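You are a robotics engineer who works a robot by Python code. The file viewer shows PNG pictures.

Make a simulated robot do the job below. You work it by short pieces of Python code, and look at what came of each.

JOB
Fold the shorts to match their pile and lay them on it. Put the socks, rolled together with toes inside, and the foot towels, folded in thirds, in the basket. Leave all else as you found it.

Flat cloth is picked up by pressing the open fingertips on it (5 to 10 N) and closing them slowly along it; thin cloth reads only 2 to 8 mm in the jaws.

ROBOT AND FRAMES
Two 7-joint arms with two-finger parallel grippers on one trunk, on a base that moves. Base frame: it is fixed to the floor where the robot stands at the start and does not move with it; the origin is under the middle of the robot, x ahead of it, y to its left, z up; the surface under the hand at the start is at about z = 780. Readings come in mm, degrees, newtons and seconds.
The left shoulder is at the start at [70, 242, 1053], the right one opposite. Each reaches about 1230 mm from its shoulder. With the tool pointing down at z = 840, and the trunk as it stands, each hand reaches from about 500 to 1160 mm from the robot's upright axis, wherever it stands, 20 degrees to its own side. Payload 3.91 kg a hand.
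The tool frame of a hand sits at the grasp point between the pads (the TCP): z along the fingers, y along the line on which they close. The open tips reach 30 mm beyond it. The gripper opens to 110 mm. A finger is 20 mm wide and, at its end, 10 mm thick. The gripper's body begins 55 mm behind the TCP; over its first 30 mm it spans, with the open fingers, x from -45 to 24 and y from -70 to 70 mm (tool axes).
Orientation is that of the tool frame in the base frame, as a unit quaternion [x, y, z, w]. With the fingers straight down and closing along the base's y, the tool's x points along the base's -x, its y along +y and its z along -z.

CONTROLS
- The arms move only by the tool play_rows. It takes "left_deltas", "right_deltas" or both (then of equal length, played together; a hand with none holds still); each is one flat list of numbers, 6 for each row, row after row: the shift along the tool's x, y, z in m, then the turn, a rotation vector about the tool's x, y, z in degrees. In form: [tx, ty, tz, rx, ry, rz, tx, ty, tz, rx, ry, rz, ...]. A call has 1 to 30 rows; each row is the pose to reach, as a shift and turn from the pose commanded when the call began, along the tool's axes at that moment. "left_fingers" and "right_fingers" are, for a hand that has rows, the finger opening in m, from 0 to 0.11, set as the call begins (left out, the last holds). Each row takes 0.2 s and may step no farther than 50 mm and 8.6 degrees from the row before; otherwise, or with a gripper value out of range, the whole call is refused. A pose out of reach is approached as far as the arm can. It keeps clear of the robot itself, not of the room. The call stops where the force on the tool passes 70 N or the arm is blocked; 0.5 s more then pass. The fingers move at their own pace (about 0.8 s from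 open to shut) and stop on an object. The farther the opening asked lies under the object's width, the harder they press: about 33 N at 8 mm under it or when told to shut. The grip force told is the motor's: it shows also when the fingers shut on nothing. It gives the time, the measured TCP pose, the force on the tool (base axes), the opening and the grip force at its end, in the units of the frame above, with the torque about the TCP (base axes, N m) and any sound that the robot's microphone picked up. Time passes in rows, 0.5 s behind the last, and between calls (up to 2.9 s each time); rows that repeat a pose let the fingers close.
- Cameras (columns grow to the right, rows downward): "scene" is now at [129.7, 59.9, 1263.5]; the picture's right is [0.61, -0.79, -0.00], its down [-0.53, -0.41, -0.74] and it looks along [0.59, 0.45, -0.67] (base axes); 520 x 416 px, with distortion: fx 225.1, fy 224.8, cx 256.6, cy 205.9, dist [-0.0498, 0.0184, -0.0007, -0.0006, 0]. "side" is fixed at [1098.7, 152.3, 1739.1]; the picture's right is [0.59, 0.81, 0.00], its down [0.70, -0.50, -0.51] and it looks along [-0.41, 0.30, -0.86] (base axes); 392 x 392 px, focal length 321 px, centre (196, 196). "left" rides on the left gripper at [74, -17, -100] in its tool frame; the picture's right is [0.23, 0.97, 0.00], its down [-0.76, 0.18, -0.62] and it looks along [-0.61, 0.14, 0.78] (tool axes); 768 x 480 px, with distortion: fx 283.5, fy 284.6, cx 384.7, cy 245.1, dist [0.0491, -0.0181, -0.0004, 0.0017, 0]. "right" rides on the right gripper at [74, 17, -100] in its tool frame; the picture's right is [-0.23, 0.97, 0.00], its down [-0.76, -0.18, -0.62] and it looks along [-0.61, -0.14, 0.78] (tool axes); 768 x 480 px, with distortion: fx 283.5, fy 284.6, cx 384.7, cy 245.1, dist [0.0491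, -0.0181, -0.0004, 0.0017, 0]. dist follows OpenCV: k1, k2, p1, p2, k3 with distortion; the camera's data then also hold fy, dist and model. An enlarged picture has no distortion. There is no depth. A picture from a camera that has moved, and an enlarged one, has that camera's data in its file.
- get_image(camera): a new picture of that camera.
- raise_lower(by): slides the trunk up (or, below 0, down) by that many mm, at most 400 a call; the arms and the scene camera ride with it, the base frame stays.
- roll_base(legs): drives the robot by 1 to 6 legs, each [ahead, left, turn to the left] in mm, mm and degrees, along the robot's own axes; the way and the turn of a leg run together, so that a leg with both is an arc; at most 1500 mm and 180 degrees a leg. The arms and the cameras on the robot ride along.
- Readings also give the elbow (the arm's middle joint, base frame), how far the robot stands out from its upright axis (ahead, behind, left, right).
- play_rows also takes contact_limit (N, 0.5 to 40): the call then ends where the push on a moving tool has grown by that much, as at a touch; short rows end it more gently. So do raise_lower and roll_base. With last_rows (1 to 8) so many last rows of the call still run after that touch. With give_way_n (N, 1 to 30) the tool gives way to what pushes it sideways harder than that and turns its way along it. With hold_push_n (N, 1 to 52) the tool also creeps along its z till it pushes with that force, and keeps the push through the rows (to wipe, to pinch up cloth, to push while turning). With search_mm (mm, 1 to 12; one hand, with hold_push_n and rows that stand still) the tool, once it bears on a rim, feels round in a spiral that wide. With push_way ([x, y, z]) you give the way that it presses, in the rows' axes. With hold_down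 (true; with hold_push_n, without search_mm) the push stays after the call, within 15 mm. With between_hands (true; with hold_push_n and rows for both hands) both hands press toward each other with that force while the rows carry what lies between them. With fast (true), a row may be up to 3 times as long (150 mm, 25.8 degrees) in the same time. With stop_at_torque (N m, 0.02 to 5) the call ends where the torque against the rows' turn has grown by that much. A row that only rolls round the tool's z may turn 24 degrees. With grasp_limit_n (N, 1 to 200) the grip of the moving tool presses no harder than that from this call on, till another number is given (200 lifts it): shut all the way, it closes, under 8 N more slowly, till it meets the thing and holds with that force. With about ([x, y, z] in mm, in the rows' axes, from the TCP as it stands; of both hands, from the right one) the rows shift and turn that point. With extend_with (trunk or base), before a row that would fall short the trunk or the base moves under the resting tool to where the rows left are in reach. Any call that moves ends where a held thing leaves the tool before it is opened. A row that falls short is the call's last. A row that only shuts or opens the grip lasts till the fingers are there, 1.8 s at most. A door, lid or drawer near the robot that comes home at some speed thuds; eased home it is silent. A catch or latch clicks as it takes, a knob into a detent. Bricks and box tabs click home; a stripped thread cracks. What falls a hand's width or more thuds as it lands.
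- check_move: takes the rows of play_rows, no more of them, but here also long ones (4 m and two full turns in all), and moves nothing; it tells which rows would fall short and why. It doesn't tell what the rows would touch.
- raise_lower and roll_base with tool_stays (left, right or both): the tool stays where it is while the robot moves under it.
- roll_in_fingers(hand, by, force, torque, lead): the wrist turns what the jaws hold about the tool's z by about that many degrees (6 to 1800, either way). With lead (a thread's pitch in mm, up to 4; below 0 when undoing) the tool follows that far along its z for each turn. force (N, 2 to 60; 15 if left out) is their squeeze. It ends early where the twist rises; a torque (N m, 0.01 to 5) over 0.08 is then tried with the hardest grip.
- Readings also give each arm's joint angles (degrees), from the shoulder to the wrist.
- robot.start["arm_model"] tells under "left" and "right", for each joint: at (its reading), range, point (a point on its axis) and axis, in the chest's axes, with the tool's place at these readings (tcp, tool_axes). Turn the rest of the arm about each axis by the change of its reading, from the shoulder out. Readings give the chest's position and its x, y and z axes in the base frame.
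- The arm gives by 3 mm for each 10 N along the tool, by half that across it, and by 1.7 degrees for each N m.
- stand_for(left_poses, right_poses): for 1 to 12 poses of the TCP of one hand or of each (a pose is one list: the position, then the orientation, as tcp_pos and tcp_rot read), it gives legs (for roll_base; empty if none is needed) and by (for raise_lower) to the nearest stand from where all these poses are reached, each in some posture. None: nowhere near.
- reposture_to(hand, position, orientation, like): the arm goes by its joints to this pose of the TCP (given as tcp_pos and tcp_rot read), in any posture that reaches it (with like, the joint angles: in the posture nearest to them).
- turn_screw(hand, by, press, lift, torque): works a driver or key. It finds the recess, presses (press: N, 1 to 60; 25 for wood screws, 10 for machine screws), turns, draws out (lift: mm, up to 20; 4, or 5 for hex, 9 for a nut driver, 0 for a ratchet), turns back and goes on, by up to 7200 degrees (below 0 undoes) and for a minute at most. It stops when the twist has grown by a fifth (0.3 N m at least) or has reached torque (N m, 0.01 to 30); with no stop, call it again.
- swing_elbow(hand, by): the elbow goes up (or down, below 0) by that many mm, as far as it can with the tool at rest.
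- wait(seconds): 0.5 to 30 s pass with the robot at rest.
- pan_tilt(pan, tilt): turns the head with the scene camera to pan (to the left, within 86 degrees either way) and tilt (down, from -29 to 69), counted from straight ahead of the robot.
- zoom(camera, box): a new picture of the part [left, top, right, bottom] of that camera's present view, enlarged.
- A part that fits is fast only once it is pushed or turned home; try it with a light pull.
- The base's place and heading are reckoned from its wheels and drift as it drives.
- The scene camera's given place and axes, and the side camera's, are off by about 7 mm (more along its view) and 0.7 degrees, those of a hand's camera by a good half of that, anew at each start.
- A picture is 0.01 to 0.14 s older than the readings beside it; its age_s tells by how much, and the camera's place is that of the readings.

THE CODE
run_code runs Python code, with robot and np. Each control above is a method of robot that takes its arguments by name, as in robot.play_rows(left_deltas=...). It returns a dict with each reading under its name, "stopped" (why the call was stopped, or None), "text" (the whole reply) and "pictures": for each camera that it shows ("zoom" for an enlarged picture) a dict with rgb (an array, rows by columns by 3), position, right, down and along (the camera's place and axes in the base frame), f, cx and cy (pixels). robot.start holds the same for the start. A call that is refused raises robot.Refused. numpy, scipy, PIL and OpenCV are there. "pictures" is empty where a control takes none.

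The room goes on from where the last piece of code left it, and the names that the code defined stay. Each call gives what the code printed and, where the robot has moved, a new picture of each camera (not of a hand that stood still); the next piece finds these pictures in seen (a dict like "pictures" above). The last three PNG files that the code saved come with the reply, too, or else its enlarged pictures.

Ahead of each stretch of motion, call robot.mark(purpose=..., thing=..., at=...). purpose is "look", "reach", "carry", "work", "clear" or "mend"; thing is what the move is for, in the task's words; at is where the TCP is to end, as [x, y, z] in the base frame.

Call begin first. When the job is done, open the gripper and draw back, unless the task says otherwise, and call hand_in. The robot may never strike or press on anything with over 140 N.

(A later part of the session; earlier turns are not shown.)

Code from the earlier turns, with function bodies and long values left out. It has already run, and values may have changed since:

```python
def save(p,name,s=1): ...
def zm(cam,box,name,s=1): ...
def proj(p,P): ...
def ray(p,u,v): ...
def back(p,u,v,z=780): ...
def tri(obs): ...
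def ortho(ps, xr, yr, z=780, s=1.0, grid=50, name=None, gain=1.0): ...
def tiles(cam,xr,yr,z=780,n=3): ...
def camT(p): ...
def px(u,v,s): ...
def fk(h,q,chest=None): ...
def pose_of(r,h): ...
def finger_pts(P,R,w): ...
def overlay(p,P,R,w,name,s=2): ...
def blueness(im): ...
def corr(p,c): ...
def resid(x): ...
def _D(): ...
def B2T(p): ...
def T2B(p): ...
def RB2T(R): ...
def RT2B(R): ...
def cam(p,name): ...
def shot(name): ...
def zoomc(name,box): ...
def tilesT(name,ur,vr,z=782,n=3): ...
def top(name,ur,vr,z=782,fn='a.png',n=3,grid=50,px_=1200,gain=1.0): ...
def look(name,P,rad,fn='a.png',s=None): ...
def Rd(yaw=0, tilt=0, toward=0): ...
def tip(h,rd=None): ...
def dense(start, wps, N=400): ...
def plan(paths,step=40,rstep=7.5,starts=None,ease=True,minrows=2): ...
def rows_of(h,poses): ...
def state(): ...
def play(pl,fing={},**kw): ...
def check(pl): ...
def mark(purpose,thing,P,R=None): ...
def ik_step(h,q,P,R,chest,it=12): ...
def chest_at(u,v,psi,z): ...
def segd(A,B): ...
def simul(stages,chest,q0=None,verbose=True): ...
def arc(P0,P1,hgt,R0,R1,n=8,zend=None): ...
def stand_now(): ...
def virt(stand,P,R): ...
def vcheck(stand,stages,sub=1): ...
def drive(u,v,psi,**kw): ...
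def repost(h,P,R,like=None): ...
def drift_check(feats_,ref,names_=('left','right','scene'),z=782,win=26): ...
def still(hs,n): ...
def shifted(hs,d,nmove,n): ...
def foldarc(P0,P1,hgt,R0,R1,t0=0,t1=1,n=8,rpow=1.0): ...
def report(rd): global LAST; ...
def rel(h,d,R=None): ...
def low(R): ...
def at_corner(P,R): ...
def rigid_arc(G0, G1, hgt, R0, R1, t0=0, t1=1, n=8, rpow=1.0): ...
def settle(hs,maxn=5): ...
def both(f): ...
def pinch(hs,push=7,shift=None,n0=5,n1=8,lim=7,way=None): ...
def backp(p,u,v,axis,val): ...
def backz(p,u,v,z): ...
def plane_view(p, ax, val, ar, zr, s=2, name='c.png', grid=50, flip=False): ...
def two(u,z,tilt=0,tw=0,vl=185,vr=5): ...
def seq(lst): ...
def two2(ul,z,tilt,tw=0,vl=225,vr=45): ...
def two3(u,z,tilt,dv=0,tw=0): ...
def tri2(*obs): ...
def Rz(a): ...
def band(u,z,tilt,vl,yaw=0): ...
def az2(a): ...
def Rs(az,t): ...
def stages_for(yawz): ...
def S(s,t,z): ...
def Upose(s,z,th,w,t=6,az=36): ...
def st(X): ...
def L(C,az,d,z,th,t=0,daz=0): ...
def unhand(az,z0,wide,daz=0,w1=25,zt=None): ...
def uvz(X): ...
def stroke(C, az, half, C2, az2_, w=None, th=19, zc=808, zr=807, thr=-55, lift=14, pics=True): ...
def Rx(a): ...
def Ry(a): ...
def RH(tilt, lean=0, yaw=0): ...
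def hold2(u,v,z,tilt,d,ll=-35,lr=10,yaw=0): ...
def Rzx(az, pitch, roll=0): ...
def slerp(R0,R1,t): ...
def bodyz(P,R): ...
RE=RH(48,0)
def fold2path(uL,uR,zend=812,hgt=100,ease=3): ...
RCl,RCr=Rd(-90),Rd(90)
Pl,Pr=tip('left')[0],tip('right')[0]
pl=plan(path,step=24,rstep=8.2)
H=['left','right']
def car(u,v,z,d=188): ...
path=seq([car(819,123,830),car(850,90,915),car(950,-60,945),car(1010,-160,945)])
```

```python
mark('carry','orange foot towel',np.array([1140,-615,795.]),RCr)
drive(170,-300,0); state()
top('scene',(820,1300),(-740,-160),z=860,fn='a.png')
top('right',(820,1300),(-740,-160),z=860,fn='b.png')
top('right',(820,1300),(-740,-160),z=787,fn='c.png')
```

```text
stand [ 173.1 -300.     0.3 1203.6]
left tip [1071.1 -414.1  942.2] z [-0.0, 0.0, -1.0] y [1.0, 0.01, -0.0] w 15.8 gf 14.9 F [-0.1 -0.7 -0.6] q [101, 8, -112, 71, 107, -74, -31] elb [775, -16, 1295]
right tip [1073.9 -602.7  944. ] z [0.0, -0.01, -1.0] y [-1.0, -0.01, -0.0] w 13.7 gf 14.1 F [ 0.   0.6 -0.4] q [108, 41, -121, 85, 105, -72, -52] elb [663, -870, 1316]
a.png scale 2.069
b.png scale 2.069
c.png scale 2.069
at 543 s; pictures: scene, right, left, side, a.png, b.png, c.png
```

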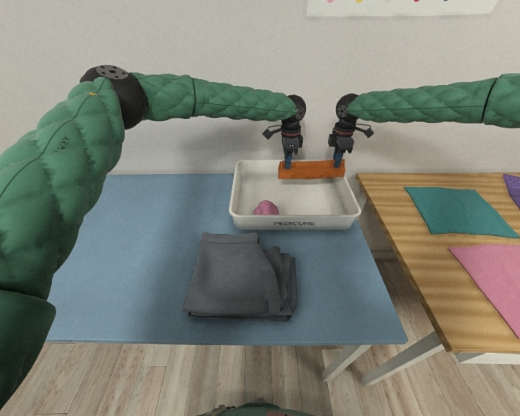

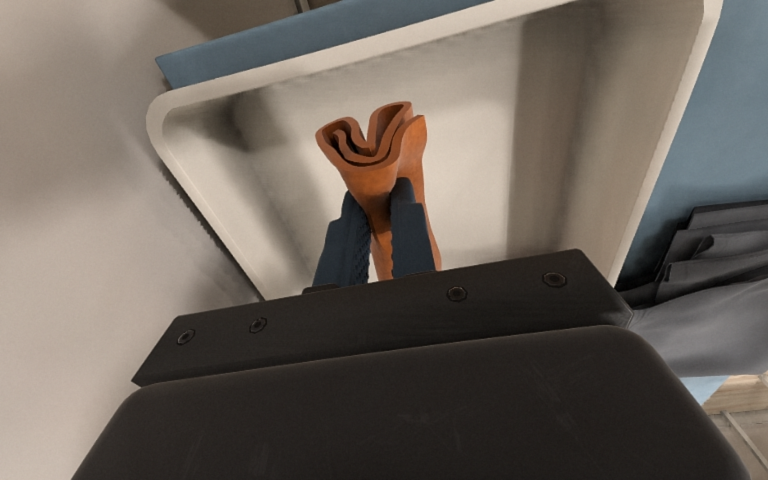

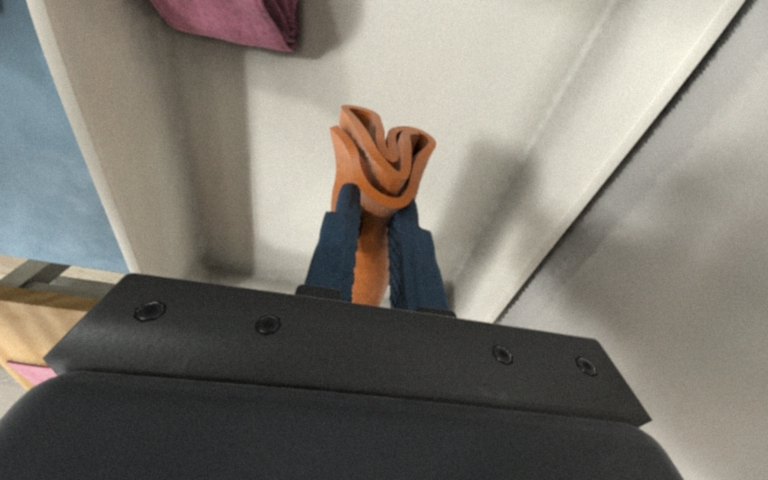

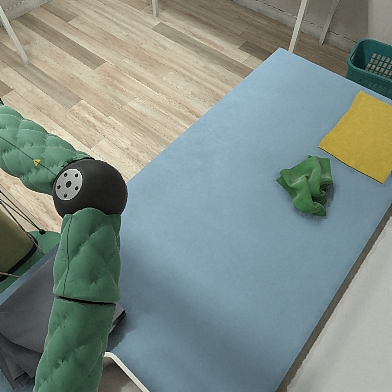

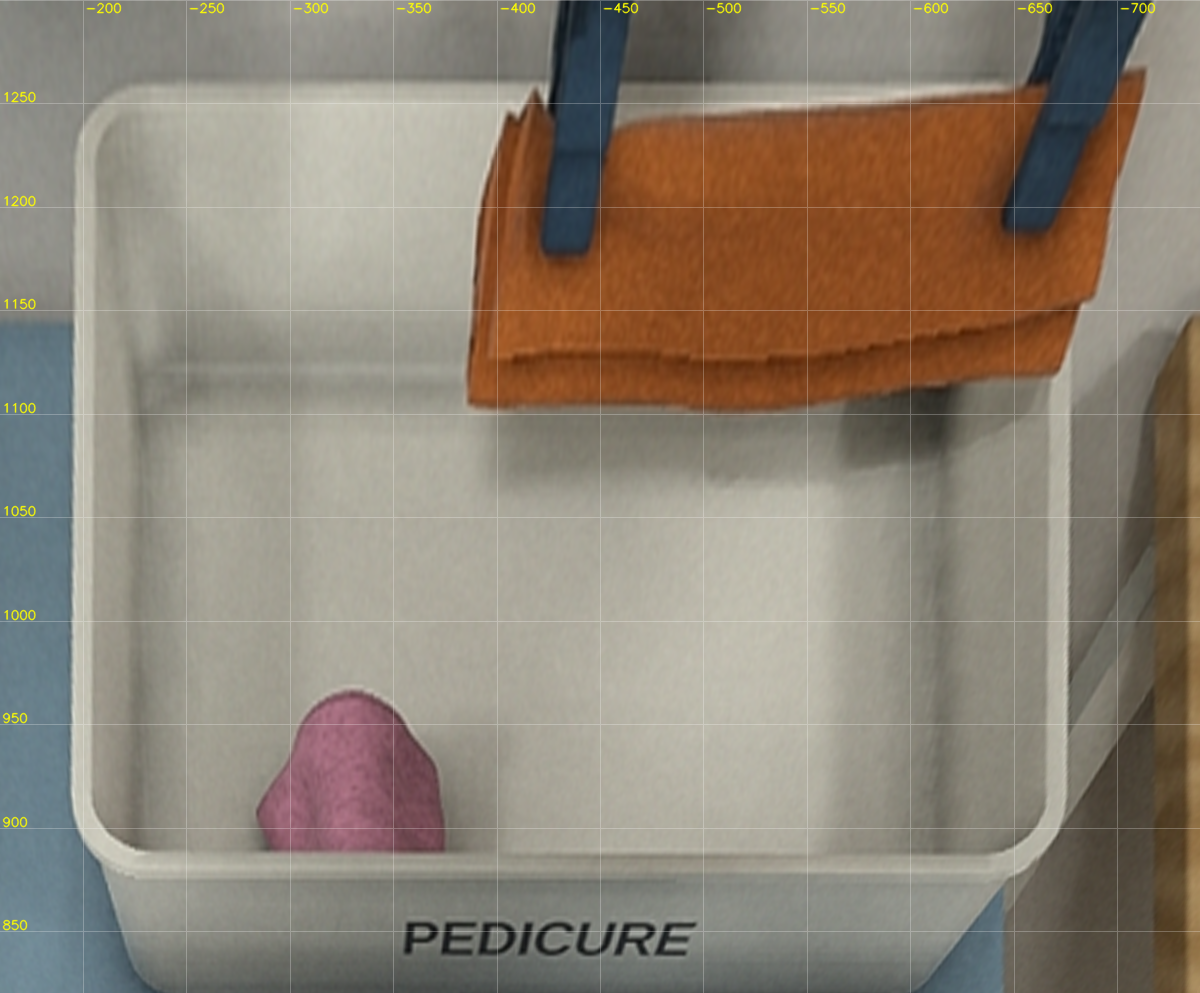

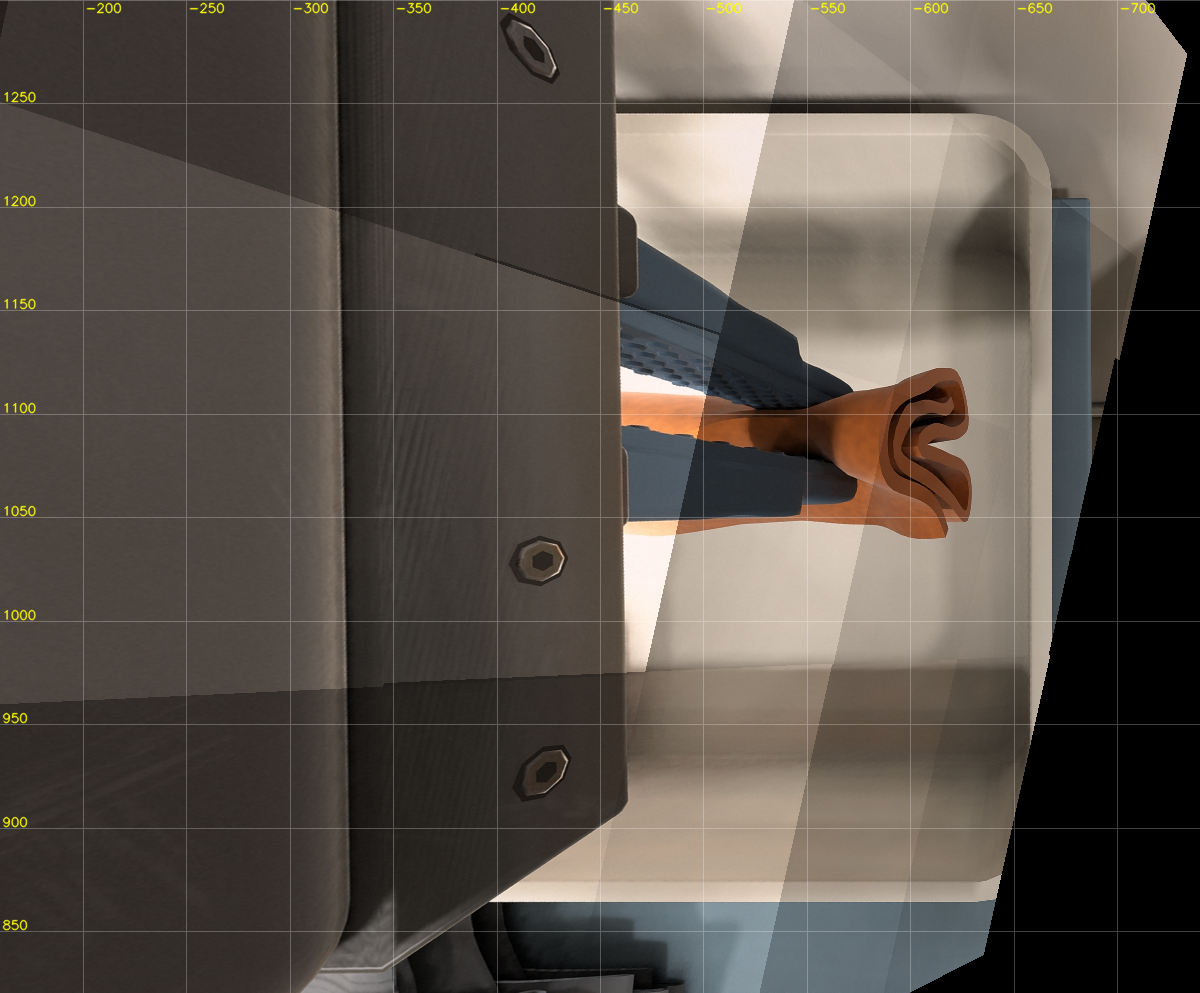

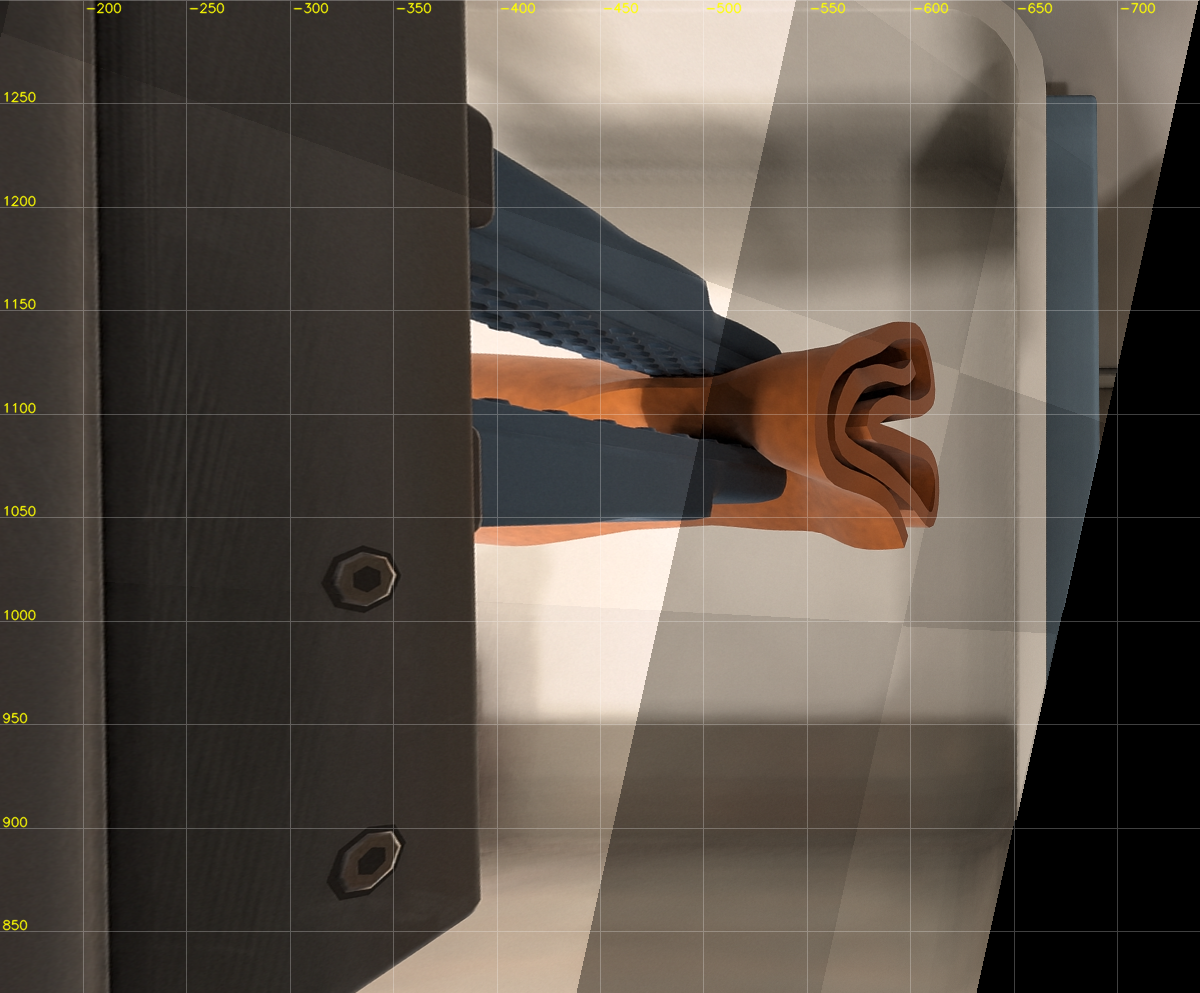

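```python
path=seq([car(1120,-505,905),car(1137,-503,860),car(1138,-503,826)])
simul([('down',path)],chest_at(*stand_now()))
mark('carry','orange foot towel',*path['right'][-1])
play(plan(path,step=24)); state()
a=look('left',tip('left')[0],110,'a.png',1.2); b=look('right',tip('right')[0],110,'b.png',1.2)
```

```text
down rows 6 err {'left': 0, 'right': 0} gap 188 elbz 1187 {'left': [89, 0, -113, 50, 105, -72, -43], 'right': [95, 32, -121, 67, 106, -67, -59]}
left tip [1137.3 -409.4  825.6] z [0.0, 0.0, -1.0] y [1.0, 0.0, 0.0] w 15.8 gf 14.7 F [-0.1 -1.1 -0.1] q [92, 2, -114, 54, 105, -72, -41] elb [784, -69, 1203]
right tip [1137.5 -598.7  825.8] z [-0.0, 0.0, -1.0] y [-1.0, 0.0, 0.0] w 13.7 gf 13.8 F [ 0.1  0.9 -0.5] q [97, 34, -120, 70, 105, -67, -57] elb [713, -814, 1242]
at 545 s; pictures: scene, right, left, side, a.png, b.png
```

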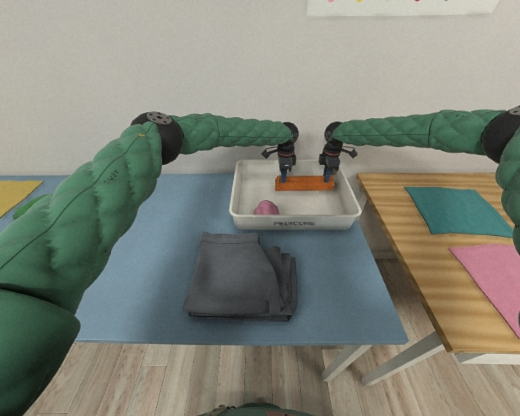

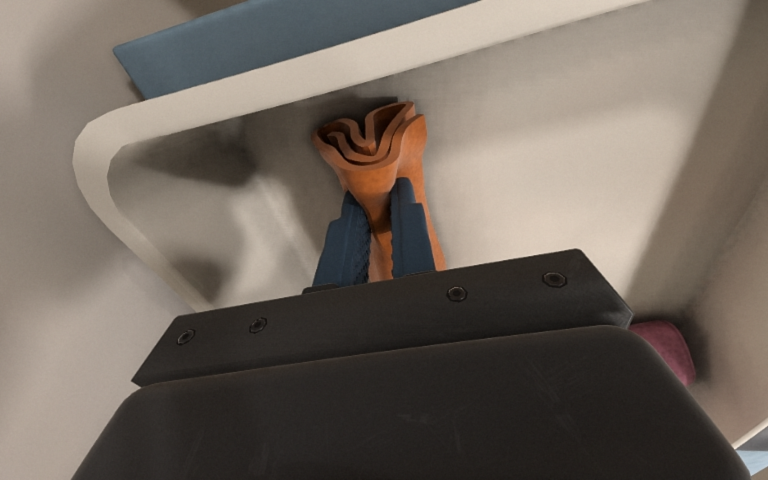

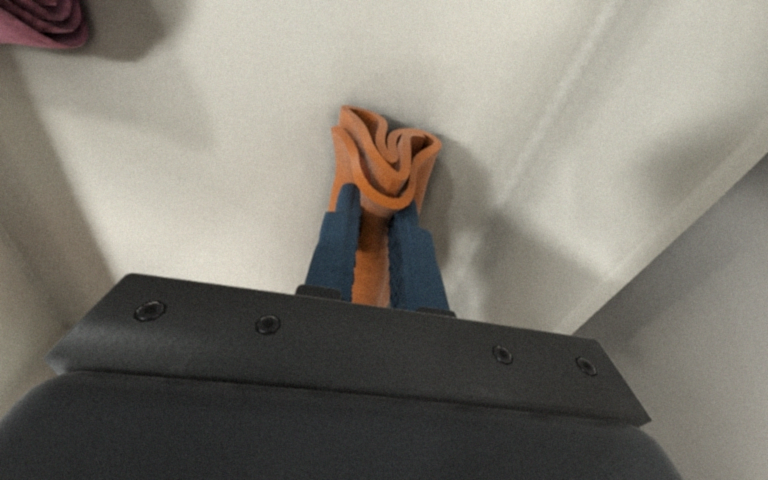

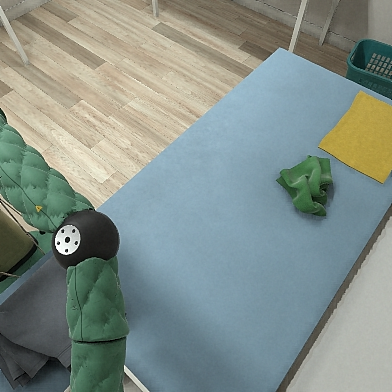

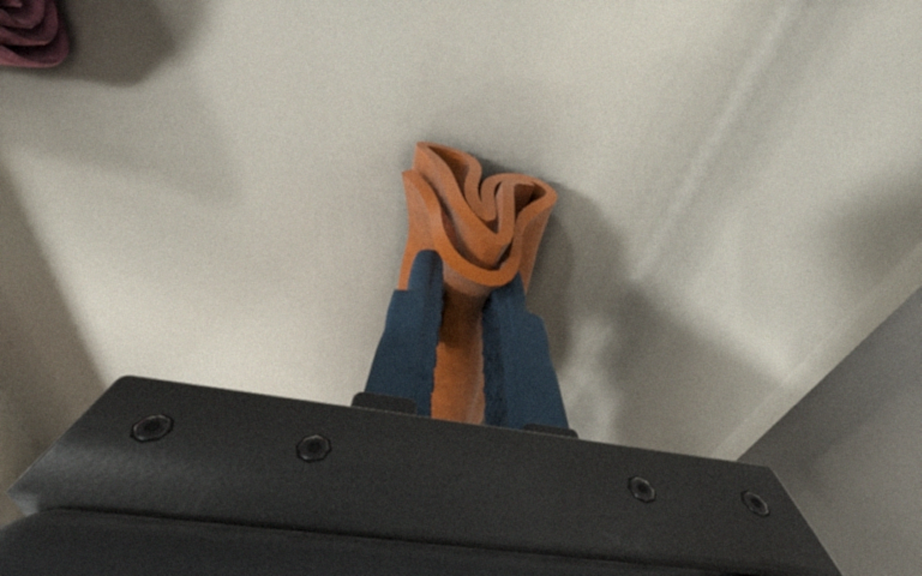

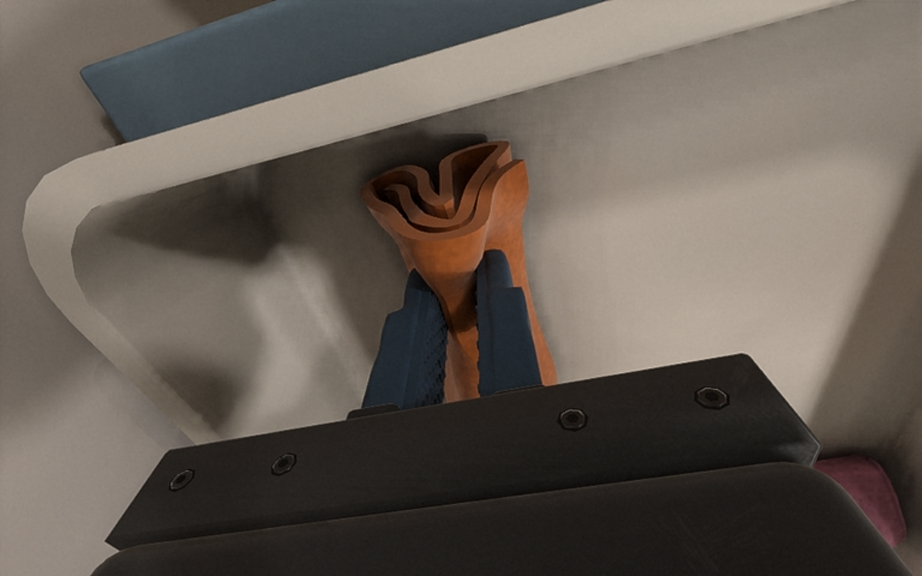

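```python
path=seq([car(1138,-501,800)])
mark('carry','orange foot towel',*path['right'][-1])
play(plan(path,step=6),contact_limit=6); state()
```

```text
left tip [1139.  -407.1  802.2] z [0.0, 0.0, -1.0] y [1.0, 0.0, 0.0] w 15.8 gf 14.7 F [ 0.9 -0.3  5.1] q [90, 1, -114, 52, 104, -71, -41] elb [784, -74, 1186]
right tip [1138.3 -594.5  802. ] z [-0.0, 0.0, -1.0] y [-1.0, 0.0, 0.0] w 13.5 gf 13.6 F [0.1 0.8 3.7] q [95, 33, -121, 69, 105, -66, -58] elb [718, -806, 1229]
at 547 s; pictures: scene, right, left, side
```

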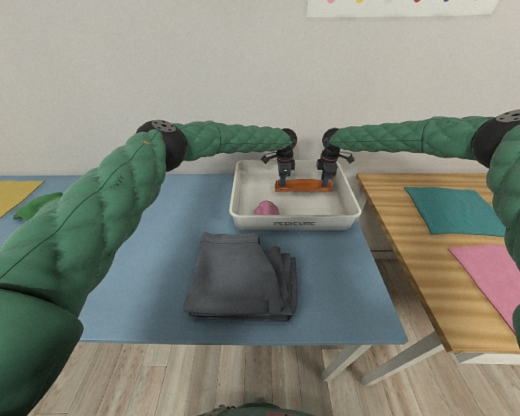

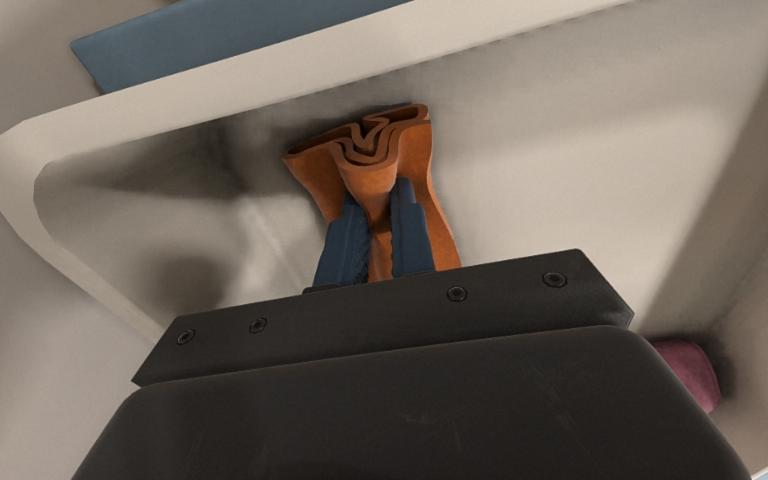

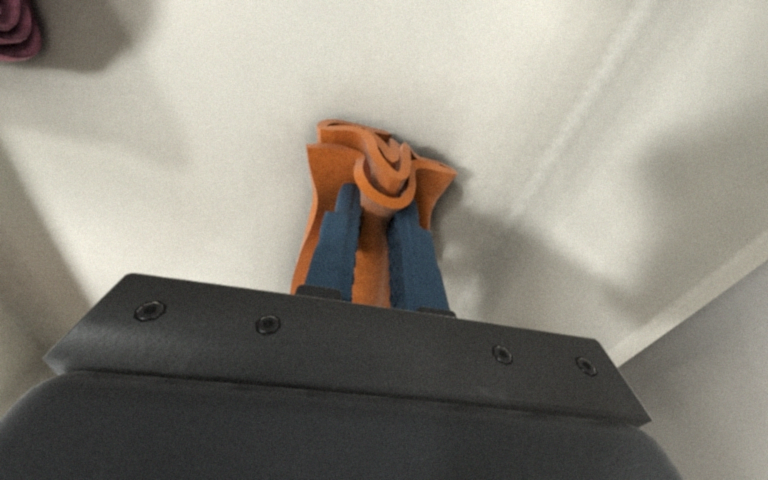

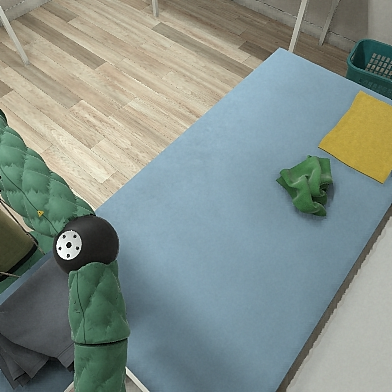

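```python
mark('clear','orange foot towel',*tip('right'))
play(still(H,5),{'left':68,'right':68},hold_push_n=3,grasp_limit_n=200); state()
```

```text
left tip [1138.6 -406.4  796.9] z [-0.0, -0.0, -1.0] y [1.0, -0.01, -0.0] w 67.5 gf 0.0 F [-0.   0.4  0.7] q [89, 2, -113, 52, 104, -71, -42] elb [783, -72, 1182]
right tip [1138.4 -594.8  796. ] z [0.0, -0.0, -1.0] y [-1.0, 0.0, -0.0] w 67.6 gf 0.0 F [ 0.  -0.2  1.1] q [95, 33, -121, 69, 104, -65, -57] elb [719, -806, 1227]
at 549 s; pictures: scene, right, left, side
```

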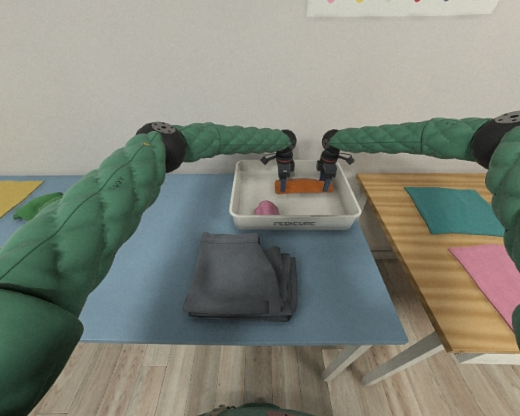

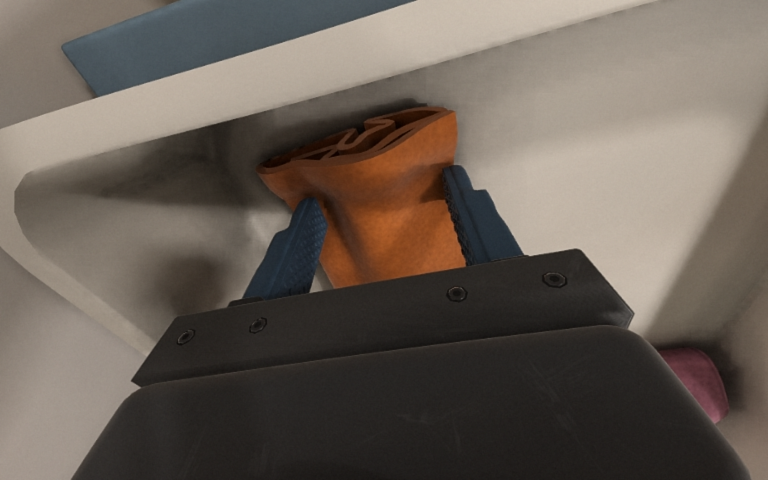

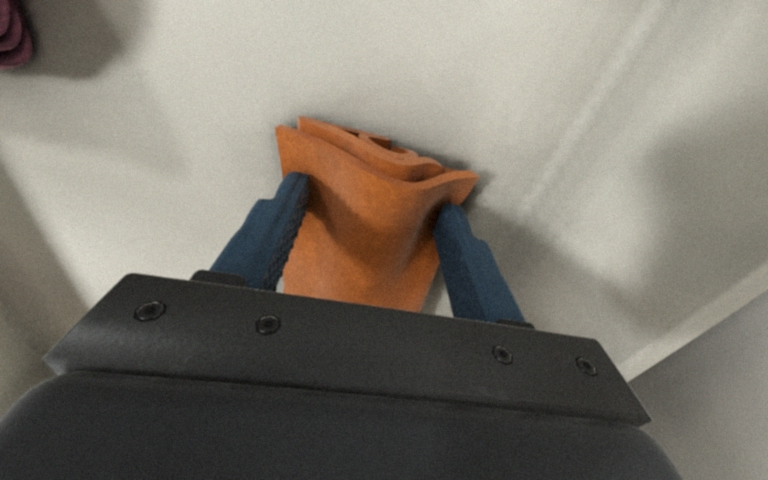

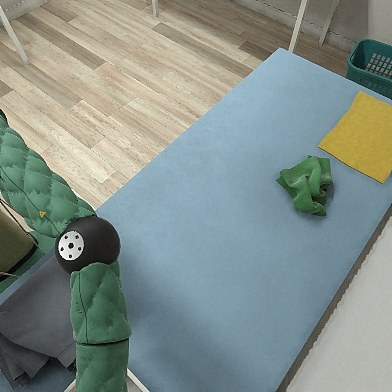

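```python
path=seq([car(1137,-501,850)])
mark('clear','orange foot towel',*path['right'][-1])
play(plan(path,step=20)); state()
a=look('left',tip('left')[0]-[0,0,55],110,'a.png',1.2); b=look('right',tip('right')[0]-[0,0,55],110,'b.png',1.2); c=look('scene',[1138,-501,795],170,'c.png',2)
```

```text
left tip [1136.6 -408.8  850. ] z [0.0, -0.0, -1.0] y [1.0, 0.0, 0.0] w 67.5 gf 0.0 F [ 0.2  0.1 -0.5] q [93, 3, -112, 56, 104, -73, -40] elb [784, -61, 1215]
right tip [1136.2 -595.1  850.7] z [-0.0, -0.0, -1.0] y [-1.0, -0.01, 0.0] w 67.8 gf 0.1 F [ 0.1 -0.3 -0.3] q [99, 34, -120, 72, 105, -68, -57] elb [710, -818, 1256]
at 551 s; pictures: scene, right, left, side, a.png, b.png, c.png
```

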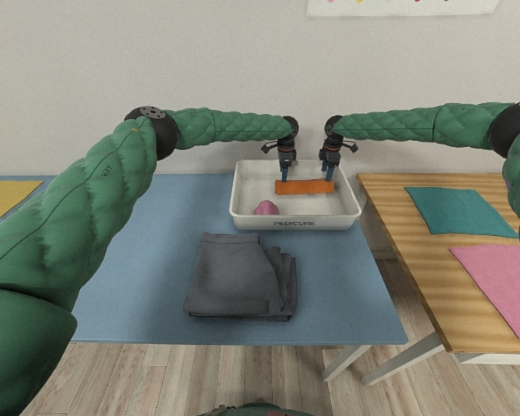

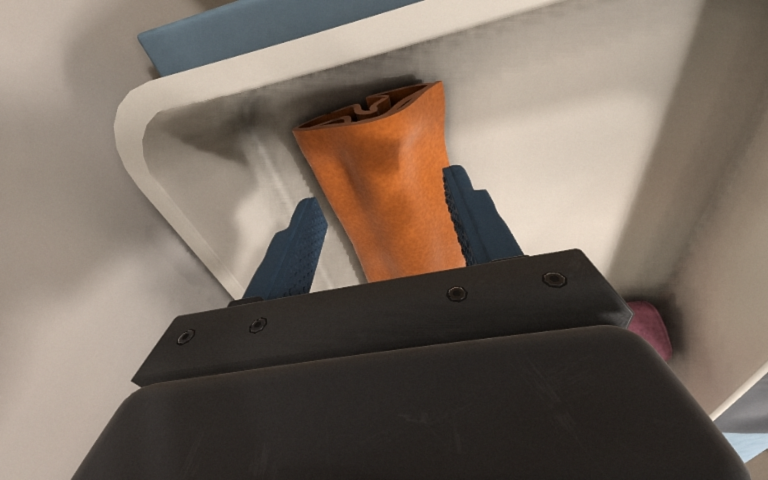

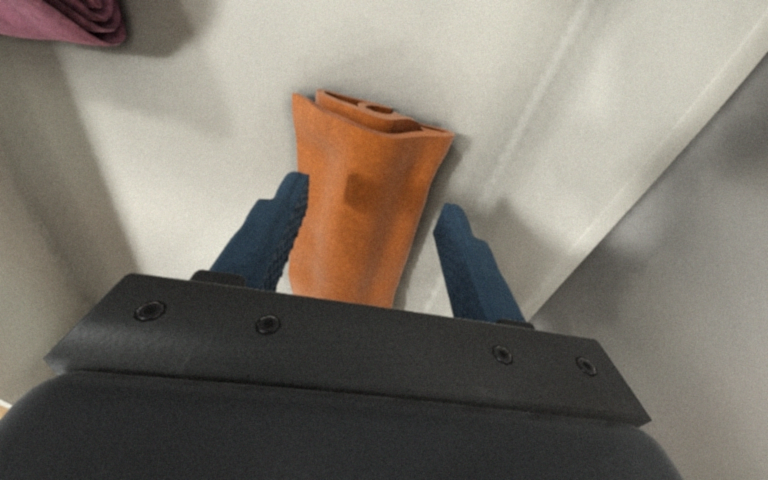

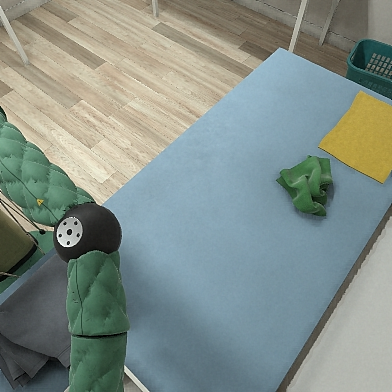

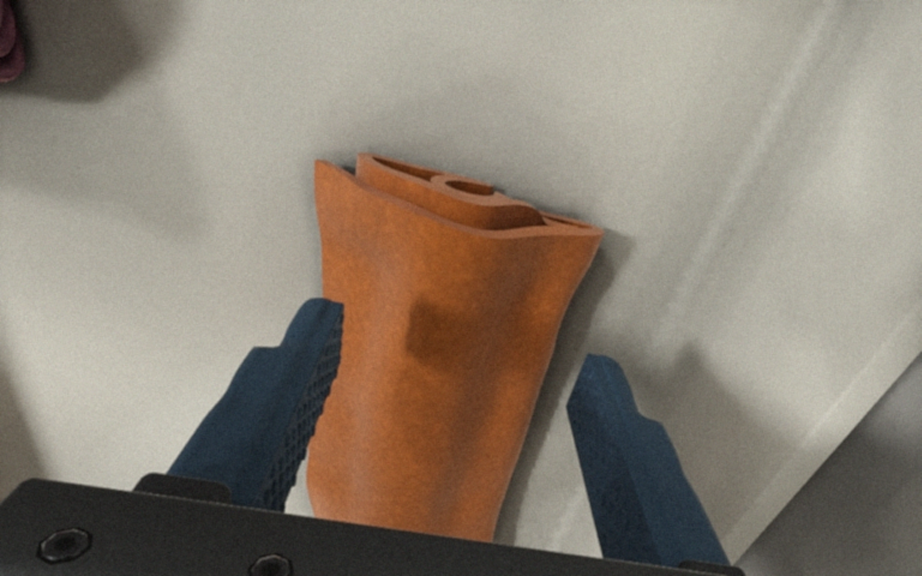

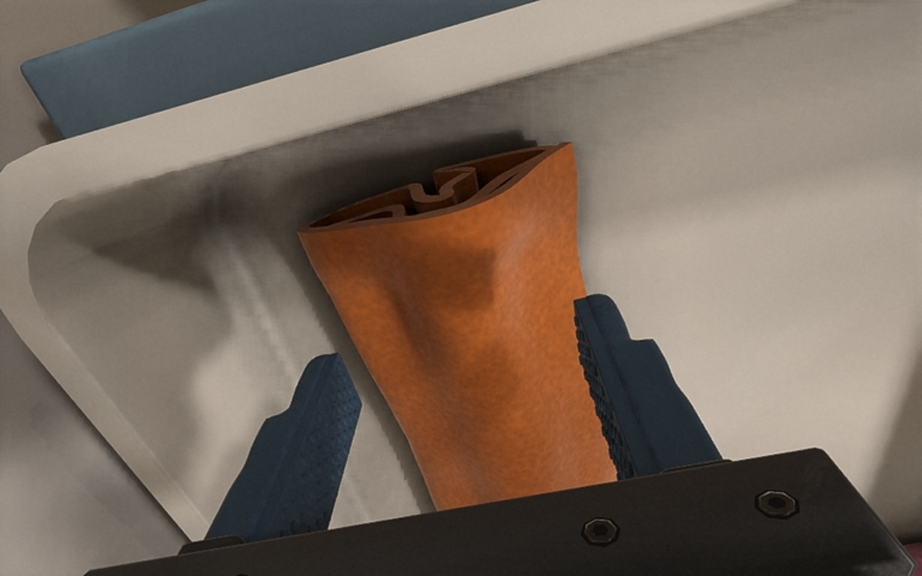

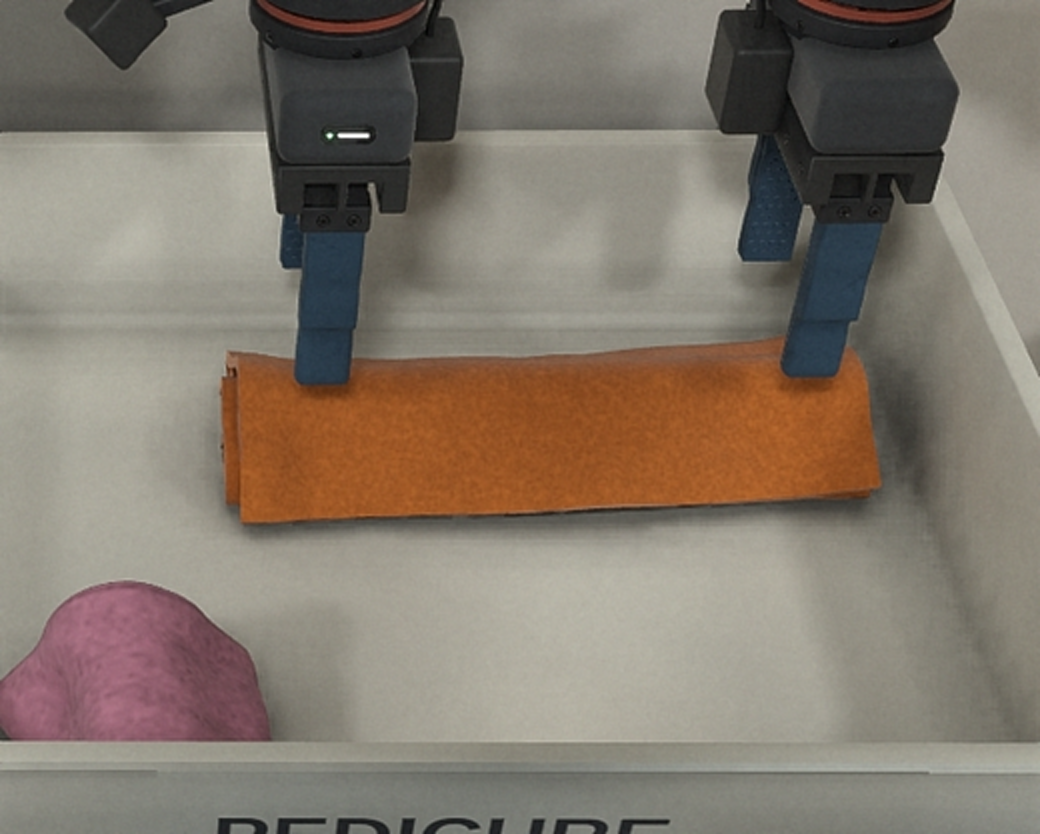

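```python
pl_=shot('left'); pr=shot('right')
for nm,p,x,y,z in [('L far',pl_,453,132,796),('L fold1',pl_,317,93,795),('L flap',pl_,293,94,794),('L hump',pl_,392,134,815),('R far',pr,293,129,796),('R near',pr,444,82,796),('R hump',pr,375,117,815)]:
    print(nm,backp(p,x,y,2,z))
top('left',(1040,1260),(-560,-320),z=797,fn='a.png',grid=20,px_=900)
top('right',(1040,1260),(-680,-440),z=797,fn='b.png',grid=20,px_=900)
```

```text
L far [1179.3 -378.   796. ]
L fold1 [1095.4 -375.8  795. ]
L flap [1081.9 -379.7  794. ]
L hump [1140.7 -381.9  815. ]
R far [1187.1 -626.9  796. ]
R near [1090.8 -631.4  796. ]
R hump [1132.6 -627.   815. ]
a.png scale 3.75
b.png scale 3.75
at 551 s; pictures: a.png, b.png
```

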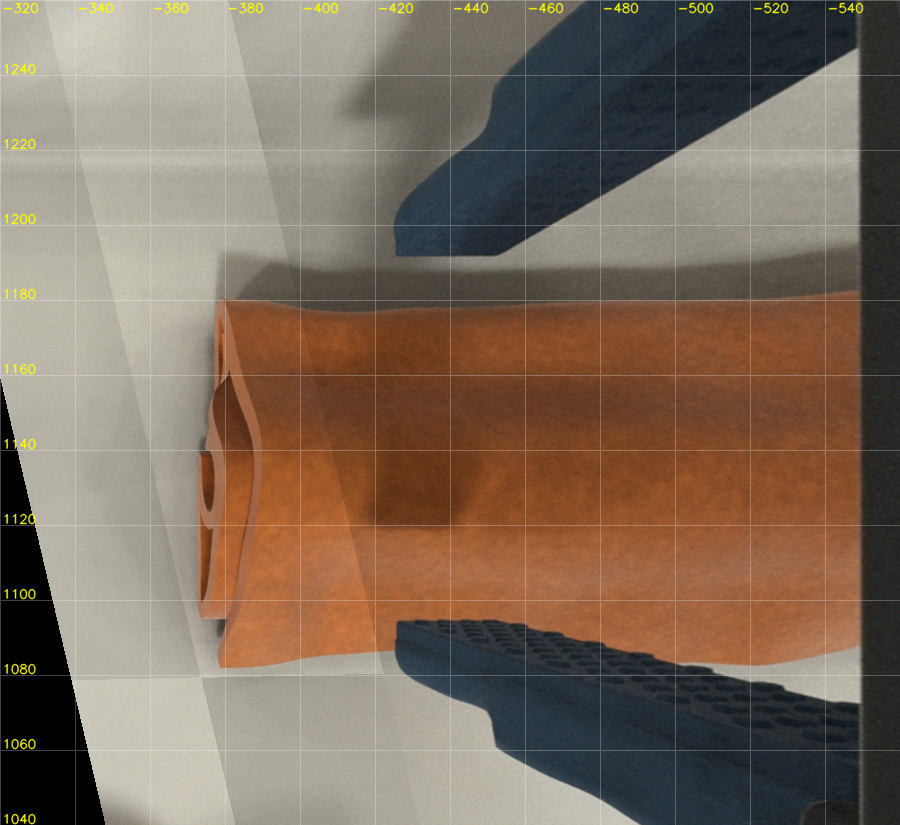

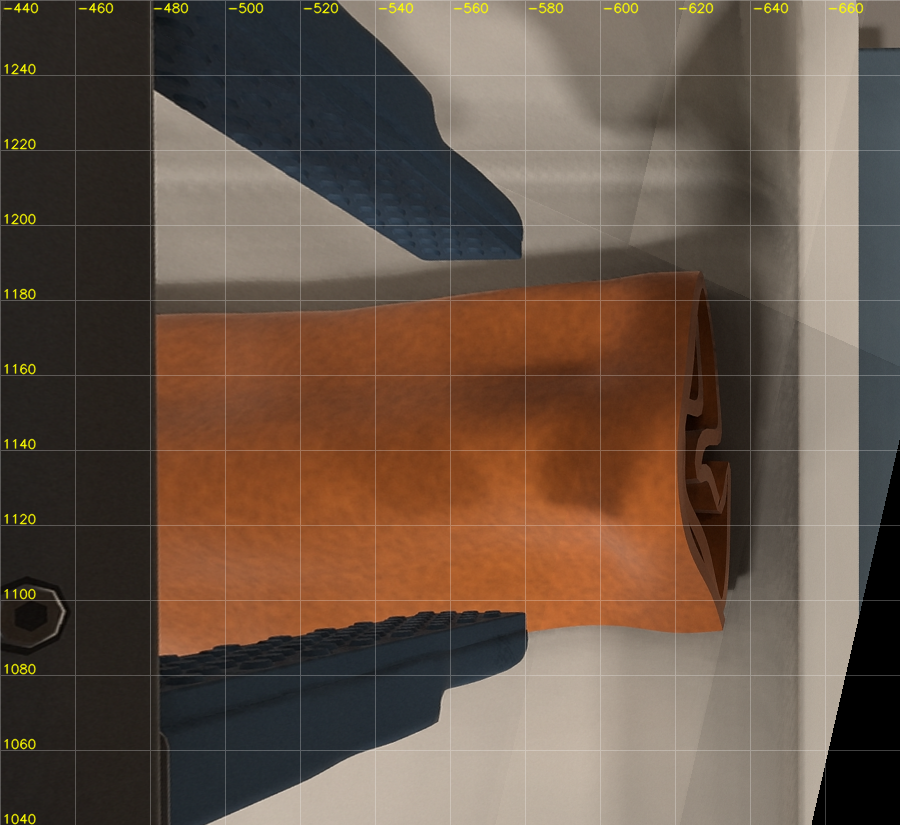

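```python
Rl8,Rr8=Ry(8)@RCl,Ry(8)@RCr
print(Rl8[:,2],Rr8[:,2])
def farf(u,v,z,R,w=110):  # tip centre such that the far finger's middle is at (u,v,z)
    y=R[:,1]*np.sign(R[0,1]); return (np.array([u,v,z],float)-y*(w/2+5),R)
path={'left':[farf(1168,-422,825,Rl8),farf(1167,-422,797,Rl8)],'right':[farf(1172,-584,825,Rr8),farf(1172,-584,797,Rr8)]}
print(path['left'][-1][0])
mark('mend','orange foot towel',*path['right'][-1])
play(plan(path,step=14),{'left':110,'right':110})
wl=[float(x) for x in Rl8.T@[0,0,-1]]; print(wl,Rr8.T@[0,0,-1])
play(still(H,5),hold_push_n=5); state()
```

```text
[-0.1  0.  -1. ] [-0.1  0.  -1. ]
[1107.6 -422.   805.4]
[-3.0902636218869226e-17, 0.13917310096006544, 0.9902680687415703] [-0.  -0.1  1. ]
left tip [1106.5 -422.   802.9] z [-0.14, -0.0, -0.99] y [0.99, 0.0, -0.14] w 110.0 gf 0.0 F [0.  0.5 2.1] q [88, 1, -111, 52, 108, -77, -42] elb [783, -82, 1177]
right tip [1112.7 -584.4  801.5] z [-0.13, 0.0, -0.99] y [-0.99, -0.0, 0.13] w 110.0 gf 0.1 F [0.8 0.1 3.6] q [94, 32, -120, 68, 108, -72, -59] elb [721, -801, 1224]
at 554 s; pictures: scene, right, left, side
```

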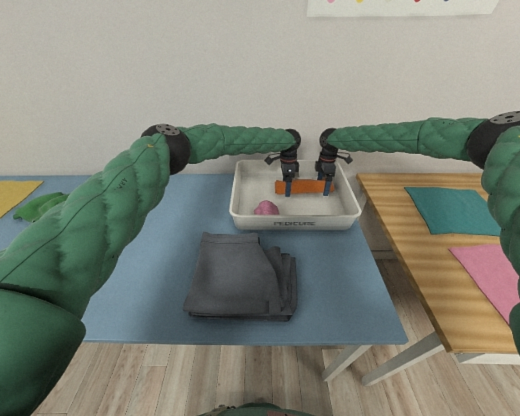

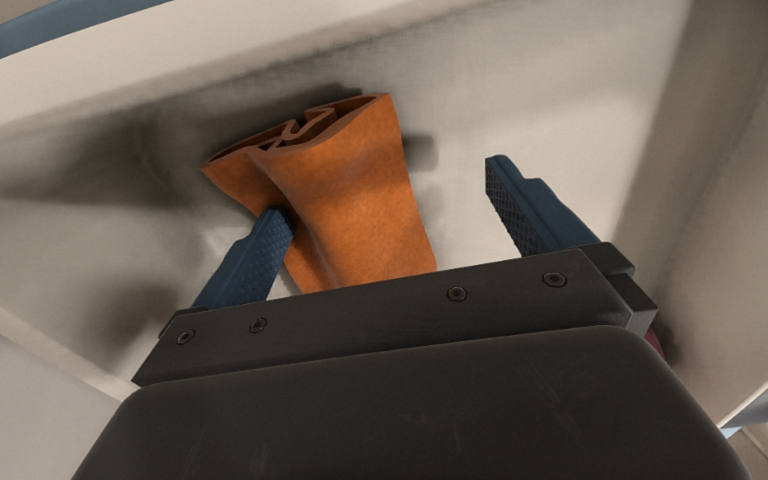

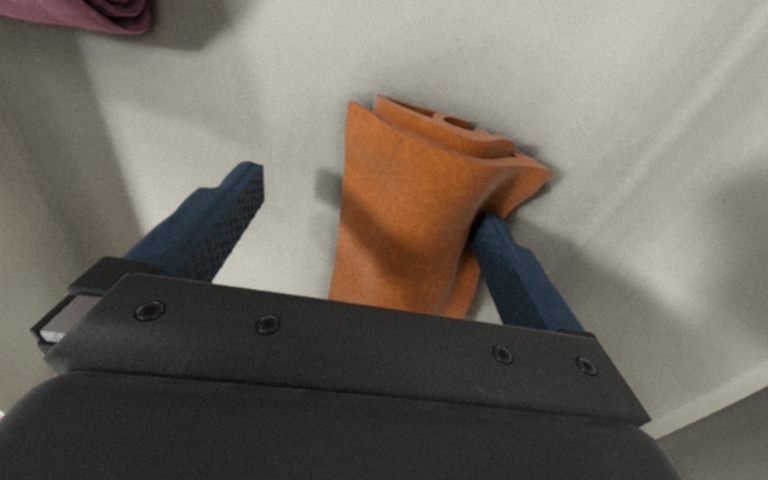

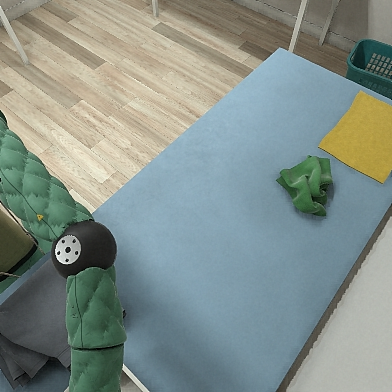

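```python
pl={}
for h,R8,RC,du in (('left',Rl8,RCl,30),('right',Rr8,RCr,25)):
    P,R=tip(h); y=R[:,1]*np.sign(R[0,1]); F=P+60*y
    pl[h]=[(P,R)]*2+[farf(F[0]+du*t,F[1],F[2]-0.5*t,Ry(8-7*t)@RC) for t in (0.1,0.25,0.42,0.6,0.78,0.92,1.0)]
mark('mend','orange foot towel',*pl['right'][-1])
play(pl,hold_push_n=5); state()
top('left',(1040,1260),(-560,-320),z=797,fn='a.png',grid=20,px_=900)
top('right',(1040,1260),(-680,-440),z=797,fn='b.png',grid=20,px_=900)
```

```text
left tip [1135.4 -421.9  793.7] z [-0.02, -0.0, -1.0] y [1.0, -0.0, -0.02] w 109.8 gf 0.0 F [-0.9  0.7  4.3] q [88, 0, -112, 50, 103, -72, -42] elb [782, -88, 1172]
right tip [1137.  -583.7  793.8] z [-0.02, 0.0, -1.0] y [-1.0, 0.0, 0.02] w 109.8 gf 0.0 F [-1.3 -0.3  3.4] q [94, 32, -119, 68, 104, -67, -57] elb [722, -800, 1219]
a.png scale 3.75
b.png scale 3.75
at 557 s; pictures: scene, right, left, side, a.png, b.png
```

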